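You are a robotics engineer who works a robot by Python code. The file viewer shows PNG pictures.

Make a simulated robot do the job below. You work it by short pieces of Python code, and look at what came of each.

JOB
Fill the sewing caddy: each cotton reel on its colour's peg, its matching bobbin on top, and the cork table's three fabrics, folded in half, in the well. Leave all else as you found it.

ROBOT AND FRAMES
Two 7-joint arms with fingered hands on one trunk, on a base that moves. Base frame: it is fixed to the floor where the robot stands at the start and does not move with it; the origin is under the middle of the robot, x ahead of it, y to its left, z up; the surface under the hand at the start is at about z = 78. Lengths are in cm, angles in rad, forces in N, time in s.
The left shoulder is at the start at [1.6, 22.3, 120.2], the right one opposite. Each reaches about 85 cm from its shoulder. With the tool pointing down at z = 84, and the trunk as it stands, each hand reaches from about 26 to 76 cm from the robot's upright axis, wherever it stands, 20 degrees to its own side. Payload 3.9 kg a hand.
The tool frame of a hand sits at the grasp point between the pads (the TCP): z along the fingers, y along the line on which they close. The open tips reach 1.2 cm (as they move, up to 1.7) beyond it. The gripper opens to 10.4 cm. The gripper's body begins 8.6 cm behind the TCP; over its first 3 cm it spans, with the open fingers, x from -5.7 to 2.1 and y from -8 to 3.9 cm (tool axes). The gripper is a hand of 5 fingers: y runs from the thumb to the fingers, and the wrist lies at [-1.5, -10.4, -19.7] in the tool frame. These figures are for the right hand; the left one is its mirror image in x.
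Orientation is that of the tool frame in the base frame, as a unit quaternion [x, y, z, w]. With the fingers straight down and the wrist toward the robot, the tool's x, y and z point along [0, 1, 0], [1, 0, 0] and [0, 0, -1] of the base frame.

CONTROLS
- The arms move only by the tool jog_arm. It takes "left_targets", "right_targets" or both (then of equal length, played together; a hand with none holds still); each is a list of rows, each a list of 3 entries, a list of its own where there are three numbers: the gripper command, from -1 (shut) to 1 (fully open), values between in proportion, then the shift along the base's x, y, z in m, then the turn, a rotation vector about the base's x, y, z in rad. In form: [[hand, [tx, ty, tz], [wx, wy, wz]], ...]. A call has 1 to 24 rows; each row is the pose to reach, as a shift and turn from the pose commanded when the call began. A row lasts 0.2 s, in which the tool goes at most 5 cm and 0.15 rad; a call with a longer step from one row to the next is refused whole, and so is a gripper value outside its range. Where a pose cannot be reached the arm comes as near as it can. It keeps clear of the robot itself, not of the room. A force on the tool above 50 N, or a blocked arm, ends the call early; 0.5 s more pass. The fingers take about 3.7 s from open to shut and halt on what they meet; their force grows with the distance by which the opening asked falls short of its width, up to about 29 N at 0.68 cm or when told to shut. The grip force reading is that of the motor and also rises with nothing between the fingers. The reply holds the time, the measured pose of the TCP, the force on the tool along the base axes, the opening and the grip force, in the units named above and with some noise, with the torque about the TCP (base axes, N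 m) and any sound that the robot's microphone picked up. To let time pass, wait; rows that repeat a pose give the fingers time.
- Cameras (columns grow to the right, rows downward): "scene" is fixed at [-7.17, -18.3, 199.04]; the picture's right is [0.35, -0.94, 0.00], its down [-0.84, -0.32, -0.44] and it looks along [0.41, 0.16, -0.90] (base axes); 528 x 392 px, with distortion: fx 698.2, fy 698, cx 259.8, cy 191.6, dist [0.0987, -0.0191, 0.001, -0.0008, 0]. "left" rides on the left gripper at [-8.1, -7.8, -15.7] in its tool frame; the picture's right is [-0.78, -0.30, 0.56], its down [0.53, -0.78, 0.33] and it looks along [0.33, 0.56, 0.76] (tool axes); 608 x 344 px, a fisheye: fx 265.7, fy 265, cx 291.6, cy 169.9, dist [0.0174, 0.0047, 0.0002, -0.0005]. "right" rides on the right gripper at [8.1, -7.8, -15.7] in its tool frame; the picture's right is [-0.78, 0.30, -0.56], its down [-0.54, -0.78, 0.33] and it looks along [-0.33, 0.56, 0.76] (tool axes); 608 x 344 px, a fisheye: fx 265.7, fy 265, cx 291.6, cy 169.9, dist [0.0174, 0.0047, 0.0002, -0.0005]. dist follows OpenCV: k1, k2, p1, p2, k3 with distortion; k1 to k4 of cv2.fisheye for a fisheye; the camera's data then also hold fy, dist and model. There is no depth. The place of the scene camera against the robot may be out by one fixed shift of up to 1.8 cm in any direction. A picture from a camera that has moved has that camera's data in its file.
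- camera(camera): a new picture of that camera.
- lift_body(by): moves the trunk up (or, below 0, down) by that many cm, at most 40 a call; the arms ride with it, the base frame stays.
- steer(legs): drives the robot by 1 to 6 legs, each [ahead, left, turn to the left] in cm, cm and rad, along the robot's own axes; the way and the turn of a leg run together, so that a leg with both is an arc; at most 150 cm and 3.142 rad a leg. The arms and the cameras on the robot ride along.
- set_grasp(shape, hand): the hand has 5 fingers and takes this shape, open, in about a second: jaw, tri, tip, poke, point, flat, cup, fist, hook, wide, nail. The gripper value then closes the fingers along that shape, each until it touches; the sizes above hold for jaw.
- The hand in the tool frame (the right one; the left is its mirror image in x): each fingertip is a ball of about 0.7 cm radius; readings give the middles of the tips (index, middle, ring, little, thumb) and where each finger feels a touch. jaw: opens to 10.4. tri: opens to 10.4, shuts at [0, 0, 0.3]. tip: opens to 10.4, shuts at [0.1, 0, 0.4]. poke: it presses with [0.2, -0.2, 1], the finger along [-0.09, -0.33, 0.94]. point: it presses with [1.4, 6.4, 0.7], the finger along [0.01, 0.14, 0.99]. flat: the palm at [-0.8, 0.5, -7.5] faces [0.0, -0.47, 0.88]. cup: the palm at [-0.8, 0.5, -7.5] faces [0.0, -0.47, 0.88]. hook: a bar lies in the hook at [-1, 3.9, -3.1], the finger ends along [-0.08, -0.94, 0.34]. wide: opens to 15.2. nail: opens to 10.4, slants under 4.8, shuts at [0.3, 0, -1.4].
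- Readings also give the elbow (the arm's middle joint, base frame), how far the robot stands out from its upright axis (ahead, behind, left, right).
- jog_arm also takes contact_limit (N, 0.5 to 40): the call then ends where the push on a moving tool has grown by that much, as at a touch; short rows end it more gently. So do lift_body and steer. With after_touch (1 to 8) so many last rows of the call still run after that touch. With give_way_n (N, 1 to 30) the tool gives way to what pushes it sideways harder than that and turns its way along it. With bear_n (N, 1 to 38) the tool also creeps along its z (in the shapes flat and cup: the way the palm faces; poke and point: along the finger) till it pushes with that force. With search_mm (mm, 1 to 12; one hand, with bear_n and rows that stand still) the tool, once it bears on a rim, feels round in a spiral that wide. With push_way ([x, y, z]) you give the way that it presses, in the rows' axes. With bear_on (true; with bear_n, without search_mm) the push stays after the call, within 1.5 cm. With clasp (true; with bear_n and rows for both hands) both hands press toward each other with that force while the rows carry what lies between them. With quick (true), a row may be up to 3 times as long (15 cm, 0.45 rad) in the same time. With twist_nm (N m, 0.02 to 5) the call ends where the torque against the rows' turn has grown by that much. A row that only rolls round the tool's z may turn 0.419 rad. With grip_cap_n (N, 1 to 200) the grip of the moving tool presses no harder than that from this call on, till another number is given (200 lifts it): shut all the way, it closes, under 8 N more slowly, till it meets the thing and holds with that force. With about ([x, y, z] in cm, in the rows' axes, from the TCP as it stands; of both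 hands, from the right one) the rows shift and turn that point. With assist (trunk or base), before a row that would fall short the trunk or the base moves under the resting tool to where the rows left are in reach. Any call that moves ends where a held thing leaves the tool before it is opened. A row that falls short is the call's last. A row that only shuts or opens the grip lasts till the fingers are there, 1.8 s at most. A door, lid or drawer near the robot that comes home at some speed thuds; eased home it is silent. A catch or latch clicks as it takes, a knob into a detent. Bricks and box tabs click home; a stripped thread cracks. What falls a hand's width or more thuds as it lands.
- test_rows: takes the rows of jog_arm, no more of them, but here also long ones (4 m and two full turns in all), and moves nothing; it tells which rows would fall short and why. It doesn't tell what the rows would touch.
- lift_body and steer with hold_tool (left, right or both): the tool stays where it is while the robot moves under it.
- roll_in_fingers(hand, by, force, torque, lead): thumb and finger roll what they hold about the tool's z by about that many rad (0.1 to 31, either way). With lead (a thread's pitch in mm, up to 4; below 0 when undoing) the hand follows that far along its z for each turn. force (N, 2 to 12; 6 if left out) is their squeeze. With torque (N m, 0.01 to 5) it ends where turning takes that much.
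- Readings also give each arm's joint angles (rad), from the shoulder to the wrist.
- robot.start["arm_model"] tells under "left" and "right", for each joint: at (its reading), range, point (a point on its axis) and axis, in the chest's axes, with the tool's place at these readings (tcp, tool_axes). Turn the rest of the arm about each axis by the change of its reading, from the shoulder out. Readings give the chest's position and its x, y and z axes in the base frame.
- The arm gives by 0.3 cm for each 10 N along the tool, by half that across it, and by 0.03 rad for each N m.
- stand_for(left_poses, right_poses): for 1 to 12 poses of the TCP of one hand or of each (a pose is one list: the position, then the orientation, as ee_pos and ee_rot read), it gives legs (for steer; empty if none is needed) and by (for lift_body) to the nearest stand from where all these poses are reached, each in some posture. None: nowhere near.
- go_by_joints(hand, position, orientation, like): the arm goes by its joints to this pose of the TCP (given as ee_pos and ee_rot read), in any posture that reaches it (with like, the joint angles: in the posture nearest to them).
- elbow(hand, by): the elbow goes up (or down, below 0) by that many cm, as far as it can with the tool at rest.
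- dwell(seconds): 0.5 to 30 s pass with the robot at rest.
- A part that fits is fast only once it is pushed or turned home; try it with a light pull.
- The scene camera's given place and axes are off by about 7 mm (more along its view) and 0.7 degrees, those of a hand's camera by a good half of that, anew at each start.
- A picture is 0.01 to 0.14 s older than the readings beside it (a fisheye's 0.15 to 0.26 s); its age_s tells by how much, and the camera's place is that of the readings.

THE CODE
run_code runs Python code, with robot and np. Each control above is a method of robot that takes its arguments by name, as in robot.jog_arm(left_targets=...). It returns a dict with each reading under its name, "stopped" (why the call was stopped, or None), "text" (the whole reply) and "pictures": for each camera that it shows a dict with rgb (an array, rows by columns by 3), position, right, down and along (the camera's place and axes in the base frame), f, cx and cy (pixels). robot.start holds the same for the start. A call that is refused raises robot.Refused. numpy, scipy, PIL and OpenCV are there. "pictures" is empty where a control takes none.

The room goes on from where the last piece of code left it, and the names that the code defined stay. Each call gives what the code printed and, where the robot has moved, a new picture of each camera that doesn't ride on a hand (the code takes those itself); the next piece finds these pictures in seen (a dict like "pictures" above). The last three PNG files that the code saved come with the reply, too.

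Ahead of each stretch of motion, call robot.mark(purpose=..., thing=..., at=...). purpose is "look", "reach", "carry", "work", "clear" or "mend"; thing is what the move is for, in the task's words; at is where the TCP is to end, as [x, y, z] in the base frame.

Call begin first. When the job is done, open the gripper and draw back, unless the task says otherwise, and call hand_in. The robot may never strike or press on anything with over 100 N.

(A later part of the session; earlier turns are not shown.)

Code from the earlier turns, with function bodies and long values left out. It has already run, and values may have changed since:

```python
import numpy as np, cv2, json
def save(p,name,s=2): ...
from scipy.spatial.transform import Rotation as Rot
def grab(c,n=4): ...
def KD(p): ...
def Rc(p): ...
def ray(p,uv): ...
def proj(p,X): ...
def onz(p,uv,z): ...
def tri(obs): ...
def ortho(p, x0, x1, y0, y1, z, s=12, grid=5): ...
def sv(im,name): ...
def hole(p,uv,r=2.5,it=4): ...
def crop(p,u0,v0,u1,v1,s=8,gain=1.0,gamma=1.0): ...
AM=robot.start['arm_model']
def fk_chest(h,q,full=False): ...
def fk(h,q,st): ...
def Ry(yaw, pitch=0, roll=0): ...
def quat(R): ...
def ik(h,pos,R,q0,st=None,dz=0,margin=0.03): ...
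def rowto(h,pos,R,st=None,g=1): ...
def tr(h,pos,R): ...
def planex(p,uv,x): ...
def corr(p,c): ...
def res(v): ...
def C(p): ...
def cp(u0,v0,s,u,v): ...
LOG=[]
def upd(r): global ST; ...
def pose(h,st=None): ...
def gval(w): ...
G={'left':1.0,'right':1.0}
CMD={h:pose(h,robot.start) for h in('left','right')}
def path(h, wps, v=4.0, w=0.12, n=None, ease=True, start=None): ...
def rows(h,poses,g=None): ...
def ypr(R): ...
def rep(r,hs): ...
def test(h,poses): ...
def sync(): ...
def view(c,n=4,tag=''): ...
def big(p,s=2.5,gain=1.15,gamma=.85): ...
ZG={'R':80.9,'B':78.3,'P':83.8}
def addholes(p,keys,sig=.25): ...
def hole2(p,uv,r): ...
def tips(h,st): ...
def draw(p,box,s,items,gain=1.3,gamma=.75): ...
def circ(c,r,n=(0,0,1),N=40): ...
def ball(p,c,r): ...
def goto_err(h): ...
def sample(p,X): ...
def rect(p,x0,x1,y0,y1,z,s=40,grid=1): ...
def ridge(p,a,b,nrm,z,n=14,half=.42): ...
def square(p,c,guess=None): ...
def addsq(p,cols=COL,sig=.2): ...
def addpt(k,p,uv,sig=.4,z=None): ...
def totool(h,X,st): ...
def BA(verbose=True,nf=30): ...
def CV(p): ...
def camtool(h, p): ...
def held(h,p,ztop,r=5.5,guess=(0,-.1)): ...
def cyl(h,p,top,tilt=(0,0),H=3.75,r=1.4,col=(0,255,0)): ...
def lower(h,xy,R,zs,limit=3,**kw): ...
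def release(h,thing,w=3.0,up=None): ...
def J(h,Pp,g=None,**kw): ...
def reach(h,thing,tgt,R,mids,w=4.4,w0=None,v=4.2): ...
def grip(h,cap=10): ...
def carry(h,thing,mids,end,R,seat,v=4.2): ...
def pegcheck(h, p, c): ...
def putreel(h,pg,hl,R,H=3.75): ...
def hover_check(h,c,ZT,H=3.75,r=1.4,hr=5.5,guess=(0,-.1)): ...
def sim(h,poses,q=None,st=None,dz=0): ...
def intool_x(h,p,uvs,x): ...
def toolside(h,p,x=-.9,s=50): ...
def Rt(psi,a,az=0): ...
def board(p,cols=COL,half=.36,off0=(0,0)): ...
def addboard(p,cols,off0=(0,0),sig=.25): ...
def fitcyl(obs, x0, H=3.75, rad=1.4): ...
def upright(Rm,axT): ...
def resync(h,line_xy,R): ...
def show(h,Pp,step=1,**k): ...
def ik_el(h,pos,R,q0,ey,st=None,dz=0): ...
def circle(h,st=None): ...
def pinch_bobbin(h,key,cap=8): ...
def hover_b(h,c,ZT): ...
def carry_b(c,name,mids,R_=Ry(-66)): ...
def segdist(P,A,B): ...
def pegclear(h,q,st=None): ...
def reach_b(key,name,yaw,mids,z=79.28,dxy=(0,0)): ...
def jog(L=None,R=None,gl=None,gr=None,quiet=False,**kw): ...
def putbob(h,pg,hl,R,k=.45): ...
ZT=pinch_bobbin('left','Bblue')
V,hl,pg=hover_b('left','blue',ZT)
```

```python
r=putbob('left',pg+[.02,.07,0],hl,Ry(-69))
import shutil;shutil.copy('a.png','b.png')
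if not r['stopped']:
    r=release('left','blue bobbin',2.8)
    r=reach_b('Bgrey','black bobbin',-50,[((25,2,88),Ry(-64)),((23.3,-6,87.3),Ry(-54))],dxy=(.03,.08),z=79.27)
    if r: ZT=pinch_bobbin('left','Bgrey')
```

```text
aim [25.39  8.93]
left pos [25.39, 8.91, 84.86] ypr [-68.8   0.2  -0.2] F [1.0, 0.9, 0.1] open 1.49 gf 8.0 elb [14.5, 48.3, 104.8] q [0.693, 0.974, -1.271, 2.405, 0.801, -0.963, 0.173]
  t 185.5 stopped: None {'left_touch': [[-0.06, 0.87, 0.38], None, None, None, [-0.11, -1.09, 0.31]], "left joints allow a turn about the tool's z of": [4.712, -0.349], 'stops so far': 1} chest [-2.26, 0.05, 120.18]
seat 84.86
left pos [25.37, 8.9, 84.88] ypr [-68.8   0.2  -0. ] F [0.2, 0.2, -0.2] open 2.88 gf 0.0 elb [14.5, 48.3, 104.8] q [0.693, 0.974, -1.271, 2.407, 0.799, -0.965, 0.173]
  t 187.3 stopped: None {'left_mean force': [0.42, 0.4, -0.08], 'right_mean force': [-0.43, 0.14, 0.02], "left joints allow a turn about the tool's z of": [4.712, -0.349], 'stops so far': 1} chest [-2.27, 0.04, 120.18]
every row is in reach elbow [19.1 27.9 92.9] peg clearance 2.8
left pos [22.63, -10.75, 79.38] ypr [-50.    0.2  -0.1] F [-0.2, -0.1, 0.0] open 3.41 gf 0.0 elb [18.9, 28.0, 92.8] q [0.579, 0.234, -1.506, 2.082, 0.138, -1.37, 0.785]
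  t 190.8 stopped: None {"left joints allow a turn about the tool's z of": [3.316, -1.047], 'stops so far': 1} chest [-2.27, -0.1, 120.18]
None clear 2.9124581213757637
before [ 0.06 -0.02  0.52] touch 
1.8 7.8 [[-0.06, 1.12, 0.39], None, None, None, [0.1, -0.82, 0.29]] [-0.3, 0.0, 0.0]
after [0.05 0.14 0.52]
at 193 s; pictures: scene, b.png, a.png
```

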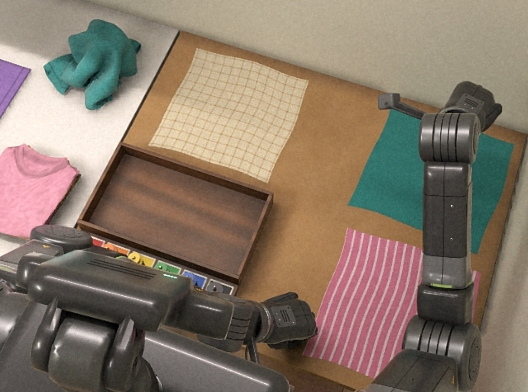

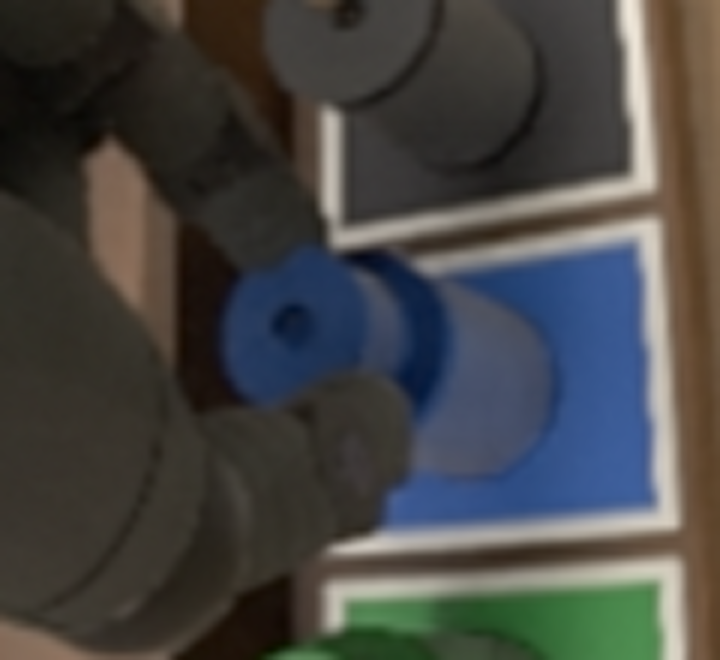

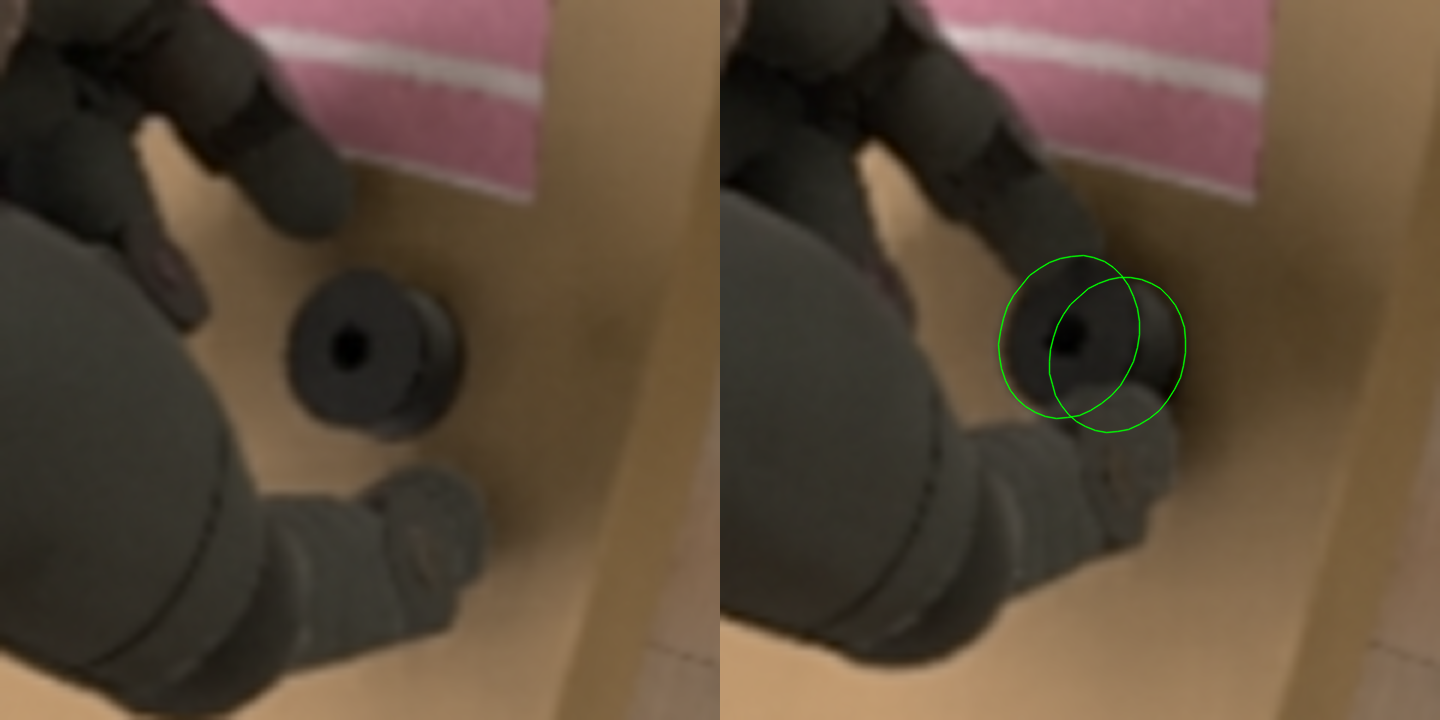

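```python
r=carry_b('grey','black bobbin',[((23.8,-4,87.2),Ry(-59))],Ry(-68))
V,hl,pg=hover_b('left','grey',ZT)
```

```text
left pos [25.38, 4.11, 87.33] ypr [-67.7   0.2   0.1] F [-0.2, -0.1, 0.4] open 1.8 gf 8.1 elb [18.7, 44.1, 102.5] q [0.768, 0.784, -1.285, 2.424, 0.742, -1.145, 0.333]
  t 194.5 stopped: None {'left_touch': [[-0.16, 1.09, 0.31], None, None, None, [0.04, -0.78, 0.31]], "left joints allow a turn about the tool's z of": [4.014, -0.524], 'stops so far': 1} chest [-2.25, -0.0, 120.17]
held [0.   0.13 0.52] off [-0.09236291  0.00072799] (23, 31) peg [25.36  4.13 84.81] thing [25.43  3.99 86.81] [[-0.16, 1.09, 0.31], None, None, None, [0.04, -0.78, 0.31]]
at 195 s; pictures: scene, a.png
```

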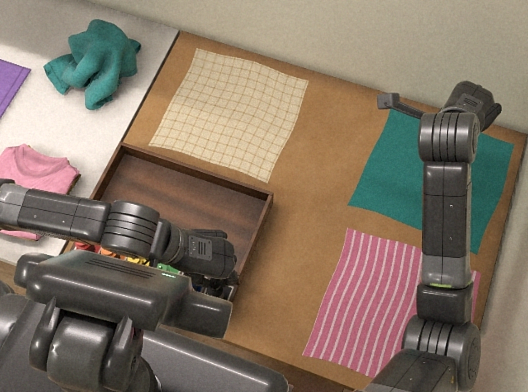

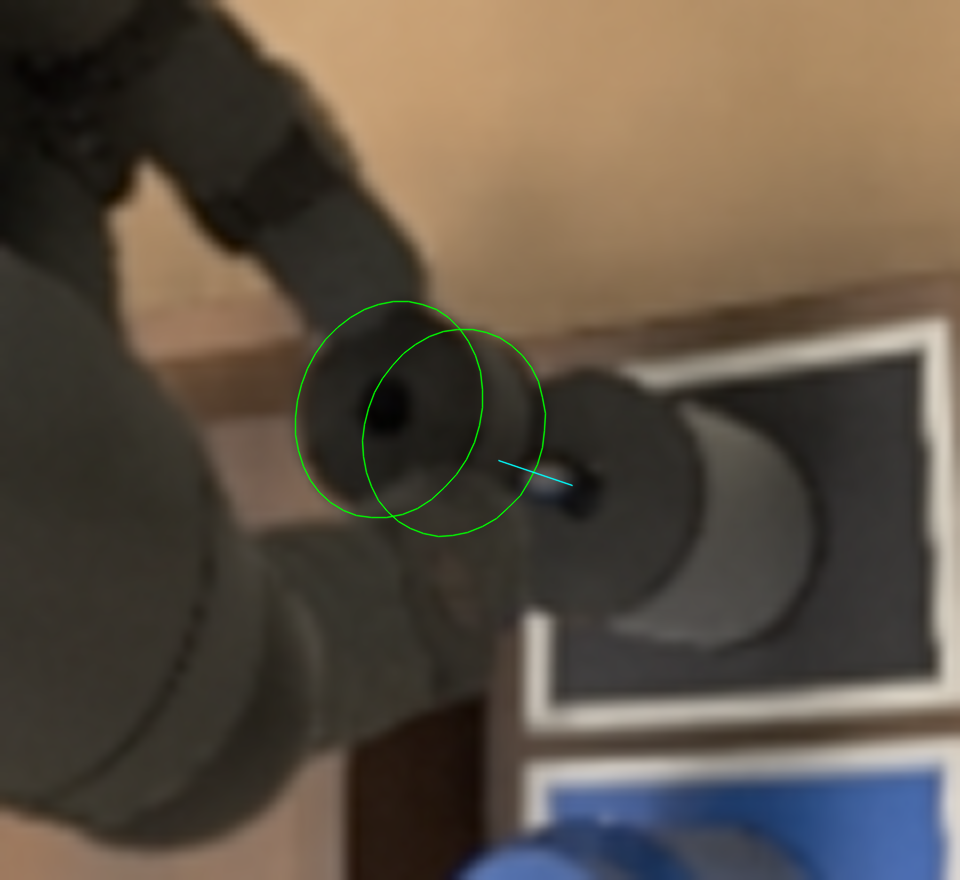

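```python
r=putbob('left',pg+[.04,.09,0],hl,Ry(-68))
S5=view('scene',8)
sv(ortho(C(S5),15,82,-43,36,77.8,s=18),'s.png')
```

```text
aim [25.35  4.34]
left pos [25.33, 4.37, 84.91] ypr [-67.7   0.2   0.1] F [0.4, -0.5, 0.1] open 1.83 gf 8.0 elb [17.6, 44.4, 101.8] q [0.716, 0.798, -1.311, 2.382, 0.688, -1.082, 0.302]
  t 196.3 stopped: None {'left_touch': [[-0.11, 1.23, 0.4], None, None, None, [0.02, -0.8, 0.29]], "left joints allow a turn about the tool's z of": [4.189, -1.571], 'stops so far': 1} chest [-2.25, -0.01, 120.17]
seat 84.95
at 196 s; pictures: scene, a.png, s.png
```

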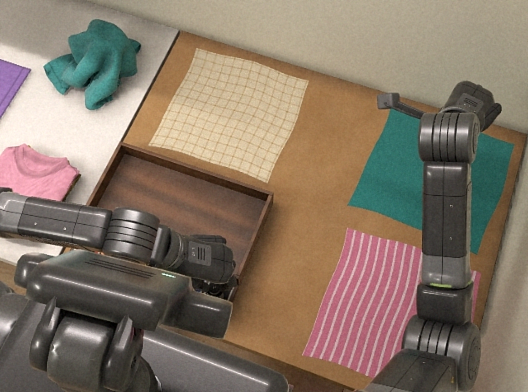

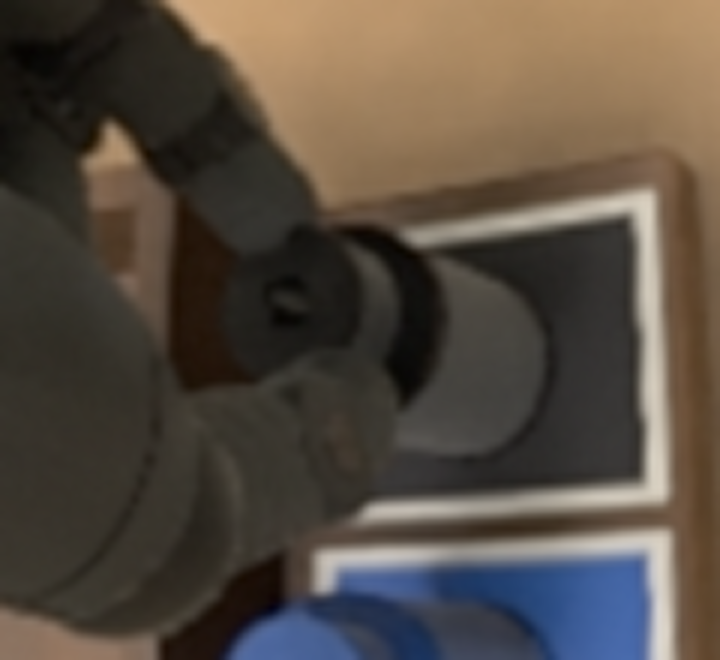

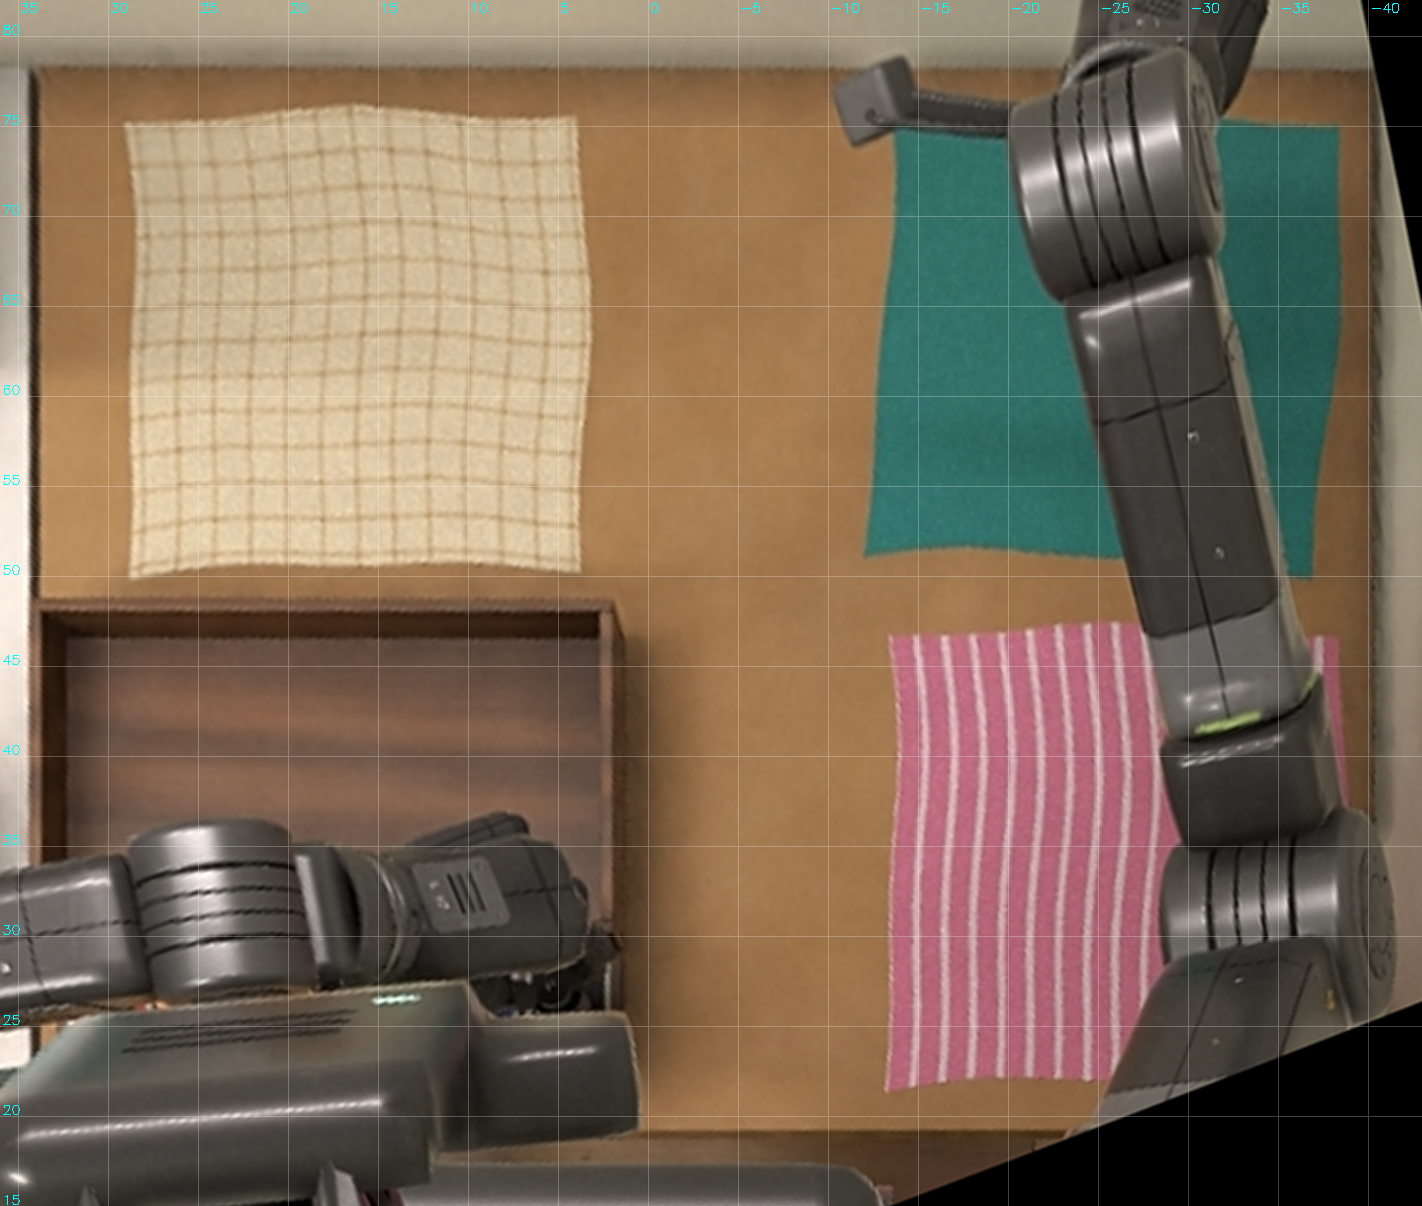

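```python
r=release('left','black bobbin',2.8)
def jac(h,q):
    pos,Rt,pts,axs=fk_chest(h,q,True); return np.vstack([np.cross(axs,pos-pts).T,30*axs.T]),pos,Rt
def step_ik(h,q,p,R,st,it=4):
    Cc=np.array(st['chest axes']).T; c=np.array(st['chest position']); p=Cc.T@(p-c);R=Cc.T@R; rg=np.array(AM[h]['range'])
    for i in range(it):
        Jm,a,b=jac(h,q); e=np.r_[p-a,30*Rot.from_matrix(R@b.T).as_rotvec()]
        q=np.clip(q+Jm.T@np.linalg.solve(Jm@Jm.T+.3*np.eye(6),e),rg[:,0],rg[:,1])
    return q
def swq(h,q,st):
    s=dict(st);s[h+'_joint angles']=q;return circle(h,s)[-1]
def sweep(h,st):
    q0=np.array(st[h+'_joint angles']);p,R,_=fk(h,q0,st);out=[q0]
    for sg in(1,-1):
        q=q0.copy();nv=None
        for i in range(45):
            n=np.linalg.svd(jac(h,q)[0])[2][-1]
            if nv is None: n=n*sg
            elif n@nv<0:n=-n
            nv=n;q=step_ik(h,q+.04*n,p,R,st,2);out.append(q)
    return np.array(out)
for h in('right','left'):
    last=None
    for s in [robot.start]+LOG:
        q=np.array(s[h+'_joint angles'])
        if last is not None and np.abs(q-last).max()<.15: continue
        last=q;Q=sweep(h,s);rg=np.array(AM[h]['range'])
        o=[swq(h,Q[np.linalg.norm(Q-ref,axis=1).argmin()],s) for ref in(np.array(AM['right']['at']),np.array(AM['left']['at']),rg.mean(1))]
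        print(h,s['time_s'],np.round(s[h+'_ee_pos']),ypr(pose(h,s)[1]),'swivel',round(swq(h,q,s)),'nearest to Rstart/Lstart/mid',np.round(o),q.round(2))
```

```text
left pos [25.32, 4.22, 84.94] ypr [-67.7   0.2   0.1] F [0.2, 0.0, -0.1] open 2.88 gf 0.1 elb [17.7, 44.2, 101.7] q [0.717, 0.791, -1.311, 2.382, 0.686, -1.089, 0.305]
  t 198.5 stopped: None {'left_mean force': [0.21, 0.16, 0.02], 'right_mean force': [-0.84, -0.48, 0.09], "left joints allow a turn about the tool's z of": [4.189, -1.571], 'stops so far': 1} chest [-2.26, 0.01, 120.17]
right 0.0 [ 42. -22.  98.] [ 0.1 -0.2  0. ] swivel 20 nearest to Rstart/Lstart/mid [20. 59. 52.] [ 0.45  0.32 -0.13  2.29  0.31 -2.01  0.33]
right 74.7 [ 46. -15.  95.] [ 0.1 11.1 -0.1] swivel 19 nearest to Rstart/Lstart/mid [19. 56. 30.] [ 0.38  0.23 -0.35  2.22  0.04 -1.69  0.42]
right 77.2 [72. -3. 86.] [13.9 20.7  0.3] swivel 35 nearest to Rstart/Lstart/mid [13. 53. 11.] [ 0.96  0.02 -0.72  0.78  0.24 -0.6   0.4 ]
right 80.4 [73. -3. 80.] [13.9 20.9  0.2] swivel 42 nearest to Rstart/Lstart/mid [12. 53.  5.] [ 1.02 -0.05 -0.85  0.47  0.28 -0.36  0.46]
right 86.5 [29. 14. 89.] [45.2 20.7  0. ] swivel 32 nearest to Rstart/Lstart/mid [ 9. 43.  9.] [ 0.46  0.19 -1.27  2.18 -0.08 -1.27  0.66]
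right 87.7 [26. 14. 88.] [44.7 10.9  2.1] swivel 29 nearest to Rstart/Lstart/mid [10. 42. 11.] [ 0.46  0.12 -1.26  2.18  0.02 -1.46  0.65]
right 90.5 [26. 14. 83.] [44.7 10.8  2. ] swivel 28 nearest to Rstart/Lstart/mid [ 6. 39.  6.] [ 0.39  0.18 -1.31  2.08 -0.05 -1.28  0.67]
right 95.2 [ 69. -12.  82.] [ 9.  -0.  -0.2] swivel 38 nearest to Rstart/Lstart/mid [15. 48. 13.] [ 1.02  0.1  -0.7   0.72  0.48 -0.93  0.24]
right 113.7 [26. 19. 87.] [51.9  0.  -0.1] swivel 53 nearest to Rstart/Lstart/mid [11. 43. 16.] [ 0.88 -0.05 -1.49  1.92  0.4  -1.47  0.87]
right 122.3 [54. -6. 96.] [12.   7.5  2.2] swivel 45 nearest to Rstart/Lstart/mid [16. 51. 31.] [ 0.85  0.37 -0.78  1.82  0.43 -1.46  0.68]
right 127.5 [54. -6. 96.] [12.   7.5  2.2] swivel 16 nearest to Rstart/Lstart/mid [16. 51. 31.] [ 0.63  0.07 -0.41  1.82  0.17 -1.58  0.29]
right 138.8 [ 62. -25.  98.] [-12.   11.9   0.3] swivel 25 nearest to Rstart/Lstart/mid [19. 54. 25.] [ 0.76  0.32 -0.31  1.63  0.12 -1.48  0.48]
left 0.0 [46. 13. 94.] [-0.2  0.2  0. ] swivel 53 nearest to Rstart/Lstart/mid [19. 53. 30.] [ 0.8   0.58 -0.84  2.09  0.48 -1.7   0.96]
left 4.0 [60. -4. 86.] [-29.8  -0.1   0.2] swivel 48 nearest to Rstart/Lstart/mid [13. 47. 20.] [ 1.02  0.06 -1.    1.07  0.62 -1.07  0.31]
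left 9.8 [35. 24. 90.] [-64.8  -0.1  -0.1] swivel 83 nearest to Rstart/Lstart/mid [21. 58. 78.] [ 0.53  1.26 -0.74  2.13  1.52 -0.95 -0.48]
left 12.1 [26. 29. 89.] [-67.9   0.1  -0.2] swivel 113 nearest to Rstart/Lstart/mid [112. 109. 112.] [ 0.31  1.72 -0.82  2.3   1.86 -0.56 -0.86]
left 15.2 [25. 29. 83.] [-67.9   0.2   0.1] swivel 114 nearest to Rstart/Lstart/mid [114. 114. 114.] [ 0.22  1.58 -0.9   2.2   1.69 -0.48 -0.87]
left 21.1 [53. -3. 81.] [-35.1   0.    0.3] swivel 47 nearest to Rstart/Lstart/mid [13. 51. 29.] [ 0.82  0.19 -1.01  1.38  0.55 -1.08  0.33]
left 27.0 [25. 24. 89.] [-67.7  -0.1  -0.1] swivel 103 nearest to Rstart/Lstart/mid [ 64. 103. 103.] [ 0.28  1.56 -0.76  2.4   1.48 -0.65 -0.47]
left 30.0 [25. 24. 83.] [-67.7  -0.2  -0.1] swivel 102 nearest to Rstart/Lstart/mid [ 49. 104. 101.] [ 0.2   1.42 -0.83  2.28  1.32 -0.6  -0.49]
left 35.5 [44. -6. 81.] [-54.8  -0.1  -0.1] swivel 47 nearest to Rstart/Lstart/mid [16. 52. 39.] [ 0.72  0.26 -1.06  1.63  0.67 -1.12  0.12]
left 39.8 [25. 19. 89.] [-69.2  -0.1  -0.1] swivel 88 nearest to Rstart/Lstart/mid [30. 91. 88.] [ 0.35  1.34 -0.76  2.44  1.25 -0.85 -0.25]
left 48.9 [38. -3. 81.] [-35.1  -0.   -0.3] swivel 40 nearest to Rstart/Lstart/mid [15. 49. 26.] [ 0.53  0.32 -1.05  1.94  0.29 -1.32  0.56]
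left 53.4 [26.  9. 89.] [-69.1   0.1   0.1] swivel 63 nearest to Rstart/Lstart/mid [25. 67. 66.] [ 0.49  0.88 -0.9   2.47  0.92 -1.21  0.06]
left 56.4 [25.  9. 83.] [-69.1   0.1   0.1] swivel 64 nearest to Rstart/Lstart/mid [30. 72. 66.] [ 0.37  0.88 -0.97  2.36  0.79 -1.06 -0.03]
left 60.5 [26. -4. 81.] [-58.1  -0.1   0.1] swivel 39 nearest to Rstart/Lstart/mid [15. 50. 33.] [ 0.42  0.42 -1.16  2.19  0.36 -1.3   0.32]
left 64.0 [25.  4. 89.] [-68.6   0.2   0.1] swivel 52 nearest to Rstart/Lstart/mid [22. 60. 57.] [ 0.52  0.67 -0.96  2.44  0.78 -1.35  0.14]
left 67.0 [25.  4. 83.] [-69.1   0.2  -0. ] swivel 53 nearest to Rstart/Lstart/mid [25. 62. 55.] [ 0.4   0.7  -1.02  2.33  0.68 -1.18  0.04]
left 72.0 [34. 37. 91.] [-66.    0.2   0.1] swivel 102 nearest to Rstart/Lstart/mid [103. 102. 102.] [ 0.3   1.6  -0.6   1.92  2.08 -0.87 -1.1 ]
left 138.8 [ 50. -10.  82.] [-50.2   0.1   0.1] swivel 45 nearest to Rstart/Lstart/mid [12. 48. 29.] [ 0.84  0.08 -1.05  1.34  0.65 -1.08  0.12]
left 140.5 [ 50. -10.  79.] [-25.    0.4  -0.1] swivel 39 nearest to Rstart/Lstart/mid [11. 46. 13.] [ 0.74  0.01 -1.05  1.35  0.25 -1.18  0.63]
left 146.3 [25. 29. 87.] [-66.    0.1   0.1] swivel 117 nearest to Rstart/Lstart/mid [115. 112. 115.] [ 0.16  1.72 -0.77  2.29  1.79 -0.46 -0.83]
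left 153.9 [35. -9. 79.] [-65.    0.1   0.3] swivel 42 nearest to Rstart/Lstart/mid [15. 52. 39.] [ 0.6   0.25 -1.12  1.79  0.6  -1.15  0.06]
left 158.4 [25. 24. 87.] [-65.8   0.2   0.1] swivel 105 nearest to Rstart/Lstart/mid [ 62. 105. 105.] [ 0.16  1.56 -0.7   2.38  1.4  -0.59 -0.42]
left 166.0 [31. -3. 79.] [-33.3   0.1   0.1] swivel 34 nearest to Rstart/Lstart/mid [12. 46. 17.] [ 0.37  0.34 -1.12  2.09  0.09 -1.39  0.65]
left 170.6 [25. 14. 87.] [-68.9   0.3  -0.1] swivel 74 nearest to Rstart/Lstart/mid [29. 80. 77.] [ 0.35  1.09 -0.79  2.45  1.03 -1.02 -0.1 ]
left 179.1 [ 49. -15.  79.] [-77.9   0.3  -0.2] swivel 59 nearest to Rstart/Lstart/mid [ 7. 37. 21.] [ 1.02 -0.03 -1.28  0.98  1.25 -0.9  -0.53]
left 183.9 [25.  9. 87.] [-68.8   0.2  -0. ] swivel 76 nearest to Rstart/Lstart/mid [27. 69. 66.] [ 0.74  0.99 -1.24  2.45  0.86 -1.01  0.19]
left 190.8 [ 23. -11.  79.] [-50.    0.2  -0.1] swivel 42 nearest to Rstart/Lstart/mid [ 6. 41.  9.] [ 0.58  0.23 -1.51  2.08  0.14 -1.37  0.78]
left 194.5 [25.  4. 87.] [-67.7   0.2   0.1] swivel 67 nearest to Rstart/Lstart/mid [23. 60. 57.] [ 0.77  0.78 -1.28  2.42  0.74 -1.14  0.33]
at 199 s; pictures: scene
```

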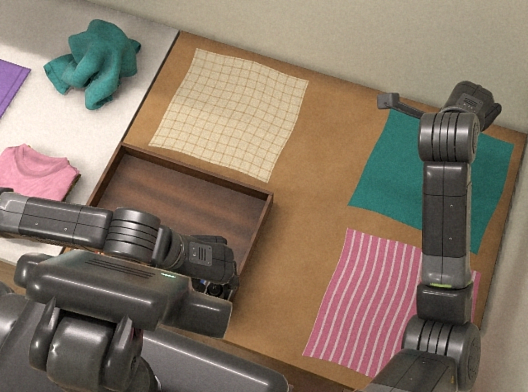

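```python
def both_paths(wl,wr,v=4.2,w=.12,sl=None,sr=None):
    a=path('left',wl,v,w,start=sl);b=path('right',wr,v,w,start=sr);n=max(len(a),len(b))
    return path('left',wl,v,w,n=n,start=sl),path('right',wr,v,w,n=n,start=sr)
def test2(L,R): return robot.test_rows(left_targets=rows('left',L),right_targets=rows('right',R))['text'].split('\n')[0]
RLc=Ry(0,0,-11);RRc=Ry(0,0,11)
pl=np.array([62.95,25.8,80.4]);pr=np.array([62.95,6.9,80.3])
p0,R0c=CMD['left'];q0,R0r=CMD['right']
L,R=both_paths([(p0+[.5,.2,3],R0c),((36,12,89),Ry(-48,0,-3)),((55,23,87),Ry(-10,0,-9)),(pl+[0,0,2],RLc),(pl,RLc)],
               [((62.5,-10,93),Ry(-4,7,4)),(pr+[0,-2,5],RRc),(pr,RRc)],sl=(p0+[0,0,1.3],R0c))
L=[(p0+[0,0,1.3],R0c)]+L;R=R+[R[-1]]
print(len(L),test2(L,R));s=show('right',R,2);s=show('left',L,2)
```

```text
15 every row is in reach
every row is in reach err 0.0 min y -31.1 min z 97.8 [[24.0, -31.0, 98.0], [25.0, -29.0, 98.0], [25.0, -26.0, 98.0], [26.0, -23.0, 98.0], [27.0, -20.0, 99.0], [27.0, -17.0, 100.0], [27.0, -15.0, 101.0], [27.0, -15.0, 101.0]] [ 0.89 -0.2  -0.66  0.77  0.12 -0.96  0.74]
every row is in reach err 0.0 min y 40.2 min z 102.2 [[18.0, 44.0, 102.0], [18.0, 46.0, 105.0], [17.0, 48.0, 107.0], [17.0, 49.0, 107.0], [17.0, 48.0, 107.0], [19.0, 46.0, 106.0], [23.0, 43.0, 105.0], [24.0, 40.0, 104.0]] [ 0.93  0.63 -1.01  1.12  0.94 -0.79  0.48]
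at 199 s; pictures: scene
```

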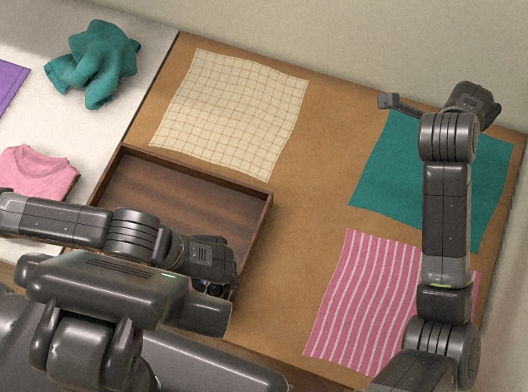

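```python
robot.mark(purpose='reach',thing='cream checked fabric',at=[63,25.8,79.4])
n=len(L)
r=jog(L=L,R=R,gl=np.interp(np.arange(n),[2,7],[G['left'],gval(4.5)]),gr=np.interp(np.arange(n),[2,7],[G['right'],gval(4.5)]))
print(r['left_fingertips'],r['right_fingertips'])
VL=view('left');VR=view('right')
sv(np.hstack([ortho(C(VL),46,79,0,33,77.8,22,1),ortho(C(VR),46,79,0,33,77.8,22,1)]),'a.png')
sv(np.vstack([big(VL,2),big(VR,2)]),'b.png')
```

```text
left pos [62.86, 25.67, 80.49] ypr [ -0.2   0.3 -11.1] F [-0.3, 0.0, 0.3] open 4.43 gf 0.0 elb [23.7, 40.4, 103.9] q [0.92, 0.637, -1.0, 1.148, 0.923, -0.796, 0.497]
right pos [62.87, 6.89, 80.28] ypr [ 0.2  0.1 10.8] F [-0.4, -0.7, 0.4] open 4.5 gf 0.1 elb [29.5, -18.2, 103.2] q [1.019, -0.072, -1.101, 0.803, 0.429, -0.925, 0.97]
  t 202.8 stopped: None {"left joints allow a turn about the tool's z of": [0.873, -1.571], "right joints allow a turn about the tool's z of": [0.524, -0.698], 'stops so far': 1} chest [-2.1, 0.18, 120.16]
[[0.07, 2.91, 0.5], [0.96, -0.35, -4.7], [2.47, -0.61, -5.58], [3.56, -0.71, -6.15], [0.12, -3.04, 0.35]] [[0.04, 2.94, 0.39], [-0.81, -0.43, -4.8], [-2.47, -0.77, -5.41], [-3.62, -0.91, -6.18], [-0.15, -2.97, 0.29]]
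at 203 s; pictures: scene, a.png, b.png
```

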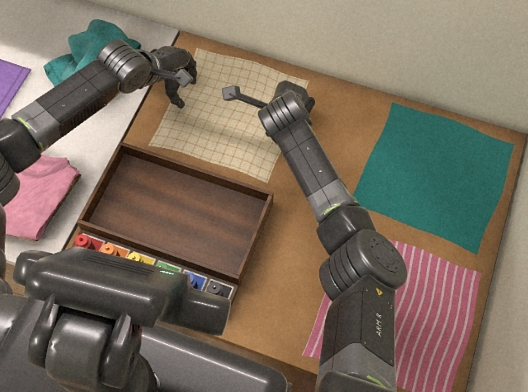

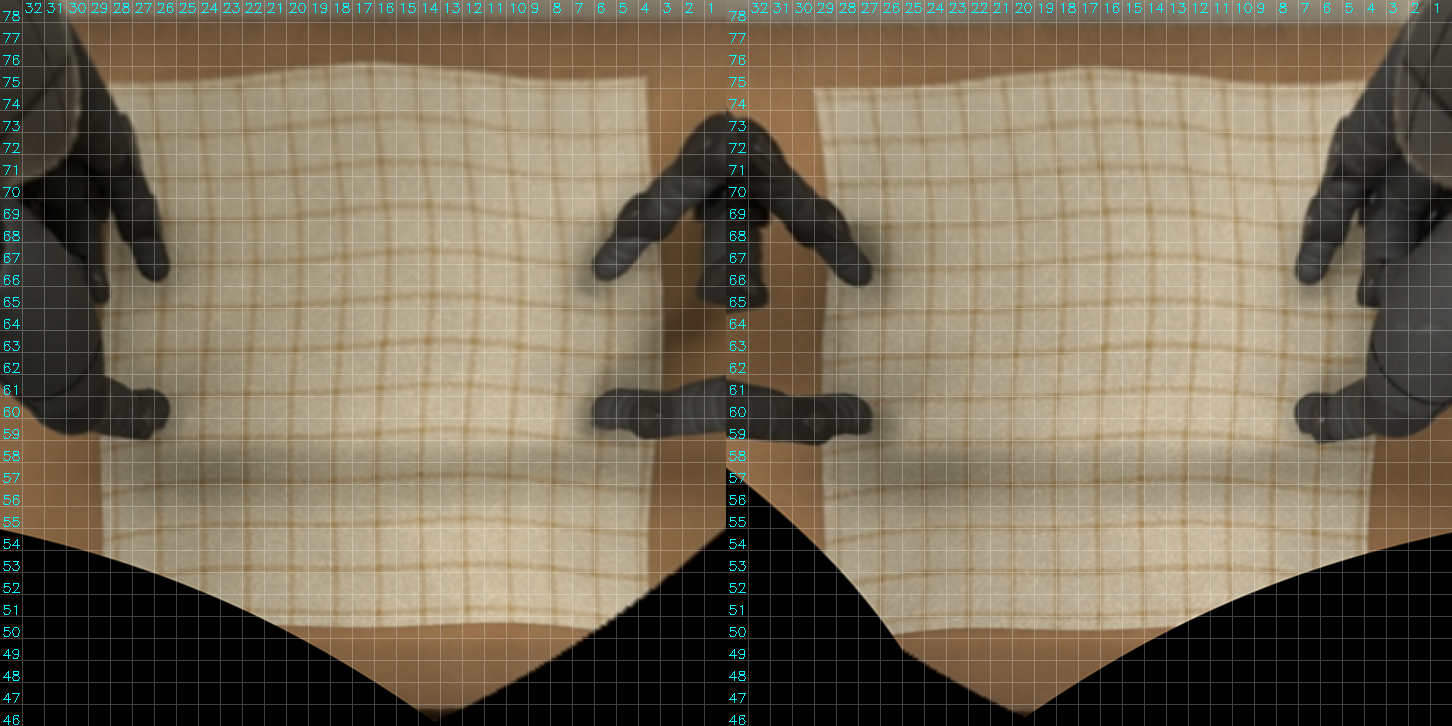

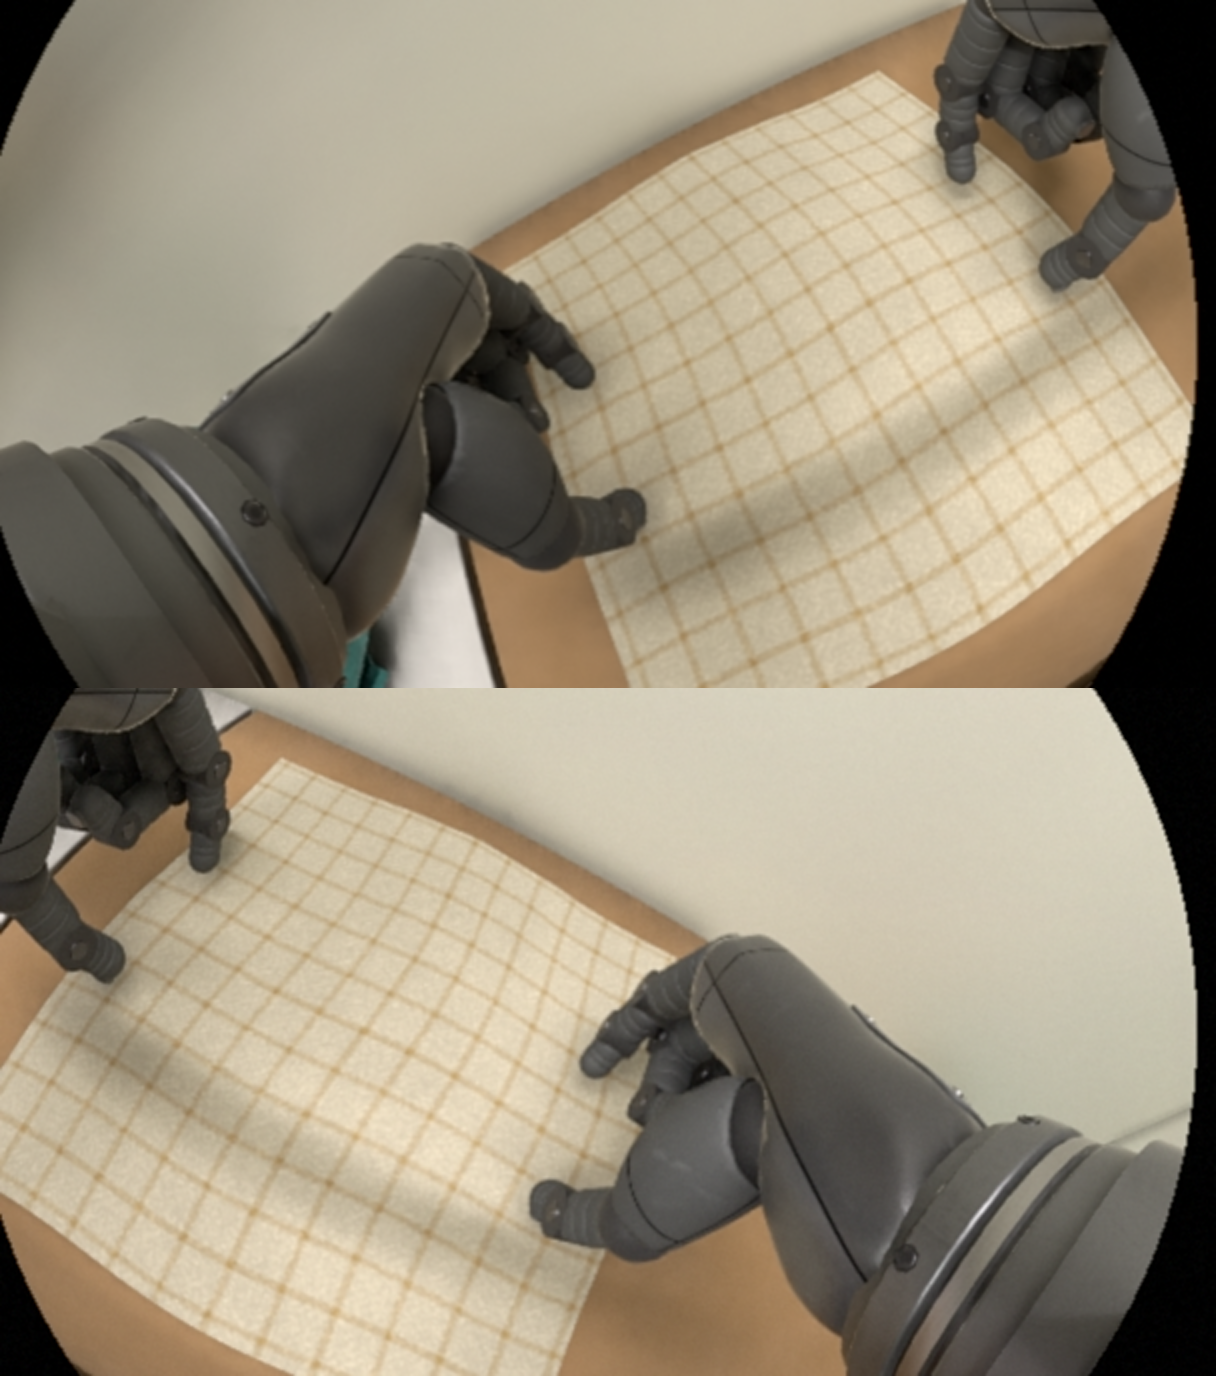

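```python
robot.mark(purpose='work',thing='cream checked fabric',at=[62.8,25.8,79.3])
l0=CMD['left'][0];r0=CMD['right'][0]
L=[(l0+[-.15,0,-.7],RLc)]*4;R=[(r0+[.05,0,-.7],RRc)]*4
r=jog(L=L,R=R,bear_n=4,push_way=[0,0,-1]);print(r['text'][-900:])
```

```text
left pos [62.74, 25.69, 79.28] ypr [ -0.2   0.3 -11.1] F [0.1, 0.3, 2.2] open 4.5 gf 0.1 elb [23.6, 40.1, 103.5] q [0.906, 0.625, -1.002, 1.121, 0.922, -0.77, 0.485]
right pos [62.94, 6.84, 79.21] ypr [ 0.2  0.1 10.8] F [-0.6, -0.3, 1.6] open 4.53 gf 0.1 elb [29.3, -17.7, 103.1] q [1.012, -0.087, -1.101, 0.756, 0.426, -0.89, 0.96]
  t 204.2 stopped: None {'left_mean force': [0.09, 0.06, 0.97], 'left_touch': [None, None, None, None, [0.68, -3.25, 1.04]], 'right_mean force': [-0.47, -0.27, 0.72], "left joints allow a turn about the tool's z of": [0.873, -1.571], "right joints allow a turn about the tool's z of": [0.524, -0.524], 'stops so far': 1} chest [-2.15, 0.18, 120.16]
85]
left_elbow: [23.6, 40.1, 103.5]
right_ee_pos: [62.94, 6.84, 79.21]
right_ee_rot: [0.703, 0.705, 0.067, -0.066]
right_force: [-0.6, -0.3, 1.6]
right_mean force: [-0.47, -0.27, 0.72]
right_torque: [0.0, 0.02, -0.02]
right_opening: 4.53
right_gripper_force: 0.1
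right_shape: tip
right_fingertips: [[0.04, 2.94, 0.39], [-0.81, -0.43, -4.8], [-2.47, -0.77, -5.41], [-3.62, -0.91, -6.18], [-0.01, -3.1, 0.3]]
right_joint angles: [1.012, -0.087, -1.101, 0.756, 0.426, -0.89, 0.96]
right_elbow: [29.3, -17.7, 103.1]
left joints allow a turn about the tool's z of: [0.873, -1.571]
right joints allow a turn about the tool's z of: [0.524, -0.524]
trunk travel left (down, up): [-31.6, 7.5]
robot x, y, heading: [0.03, -0.11, 0.002]
stands out: [68.0, 36.0, 48.0, 28.0]
chest position: [-2.15, 0.18, 120.16]
chest axes: [[0.9997, 0.0, -0.0238], [0.0, 1.0, -0.0015], [0.0238, 0.0015, 0.9997]]
stops so far: 1
at 204 s; pictures: scene
```

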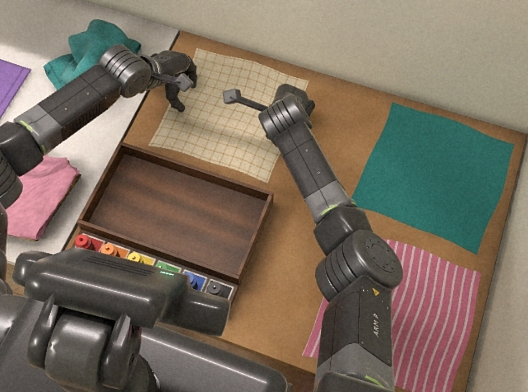

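```python
r=jog(L=[CMD['left']]*6,R=[CMD['right']]*6,gl=[G['left']]*3+[-1]*3,gr=[G['right']]*3+[-1]*3,bear_n=4,push_way=[0,0,-1],grip_cap_n=15)
print(r['left_fingertips'],r['right_fingertips'])
VL=view('left');VR=view('right')
sv(np.vstack([big(VL,2),big(VR,2)]),'b.png')
```

```text
left pos [62.69, 25.69, 79.31] ypr [ -0.1   0.3 -11.1] F [0.1, -1.0, 1.3] open 0.0 gf 15.2 elb [23.6, 40.1, 103.5] q [0.904, 0.625, -1.0, 1.122, 0.92, -0.771, 0.487]
right pos [62.88, 6.93, 79.22] ypr [ 0.3  0.1 11. ] F [-1.5, 0.4, 4.1] open 0.0 gf 14.5 elb [29.3, -17.6, 103.1] q [1.012, -0.089, -1.1, 0.754, 0.426, -0.888, 0.96]
  t 210.3 stopped: None {'left_mean force': [-1.0, -0.36, 2.69], 'right_mean force': [-1.11, -0.28, 3.88], "left joints allow a turn about the tool's z of": [0.873, -1.571], "right joints allow a turn about the tool's z of": [0.524, -0.524], 'stops so far': 1} chest [-2.2, 0.17, 120.16]
[[-0.28, -0.32, 0.18], [0.9, -0.1, -5.88], [2.5, -0.47, -6.56], [3.66, -0.51, -7.01], [0.28, -0.91, 0.33]] [[0.28, -0.24, 0.16], [-0.83, -0.16, -5.91], [-2.5, -0.47, -6.46], [-3.7, -0.43, -7.0], [0.02, -1.52, 0.38]]
at 215 s; pictures: scene, b.png
```

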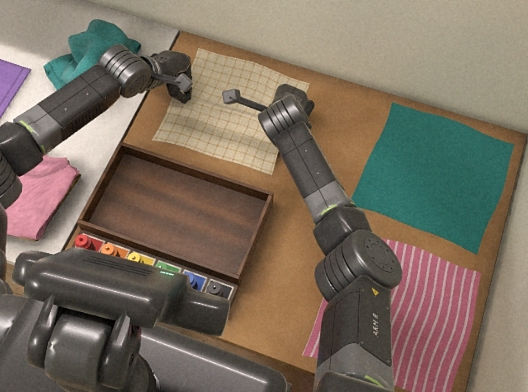

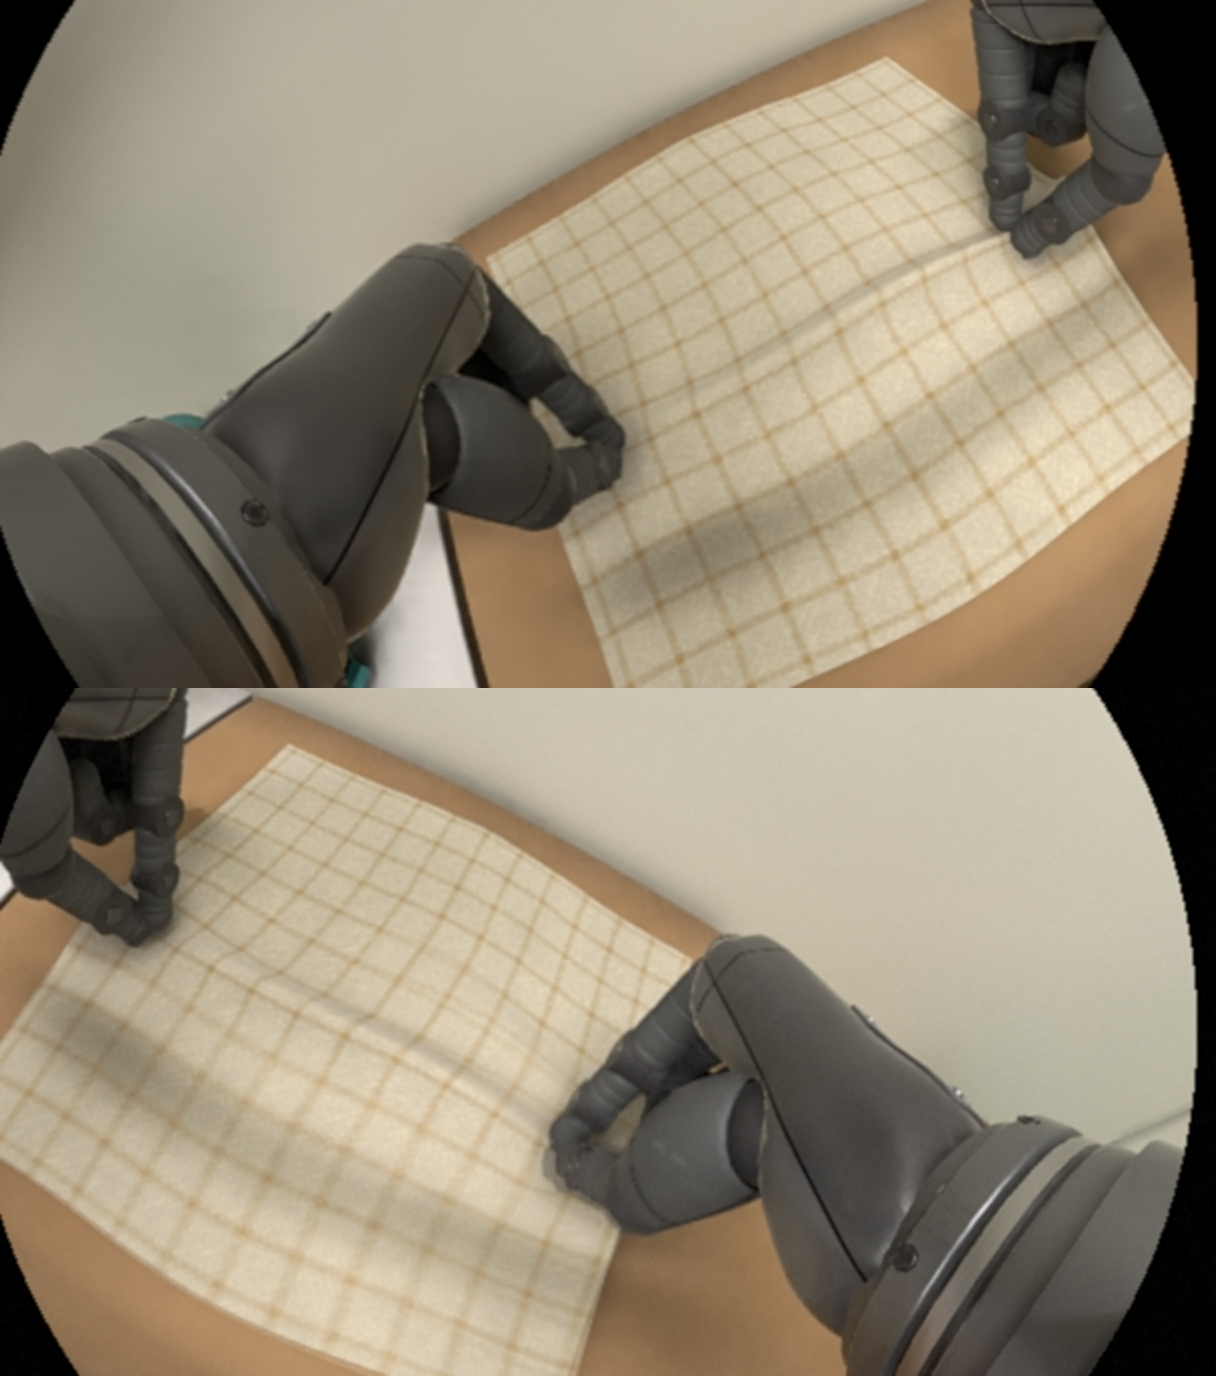

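```python
S6=view('scene')
sv(np.hstack([ortho(C(VL),46,79,0,33,77.8,22,1),ortho(C(VR),46,79,0,33,77.8,22,1)]),'a.png')
sv(np.hstack([crop(VL,470,70,570,150,8,1.2,.8),crop(VR,30,60,130,140,8,1.2,.8)]),'b.png')
print(LOG[-1]['text'][:700])
```

```text
time_s: 210.3
left_ee_pos: [62.69, 25.69, 79.31]
left_ee_rot: [0.705, 0.703, -0.067, 0.07]
left_force: [0.1, -1.0, 1.3]
left_mean force: [-1.0, -0.36, 2.69]
left_torque: [-0.02, 0.04, -0.01]
left_opening: 0.0
left_gripper_force: 15.2
left_shape: tip
left_fingertips: [[-0.28, -0.32, 0.18], [0.9, -0.1, -5.88], [2.5, -0.47, -6.56], [3.66, -0.51, -7.01], [0.28, -0.91, 0.33]]
left_joint angles: [0.904, 0.625, -1.0, 1.122, 0.92, -0.771, 0.487]
left_elbow: [23.6, 40.1, 103.5]
right_ee_pos: [62.88, 6.93, 79.22]
right_ee_rot: [0.702, 0.706, 0.068, -0.067]
right_force: [-1.5, 0.4, 4.1]
right_mean force: [-1.11, -0.28, 3.88]
right_torque: [0.1, 0.05, 0.02]
right_opening: 0.0
right_gripper_force: 14.5
r
at 219 s; pictures: a.png, b.png
```

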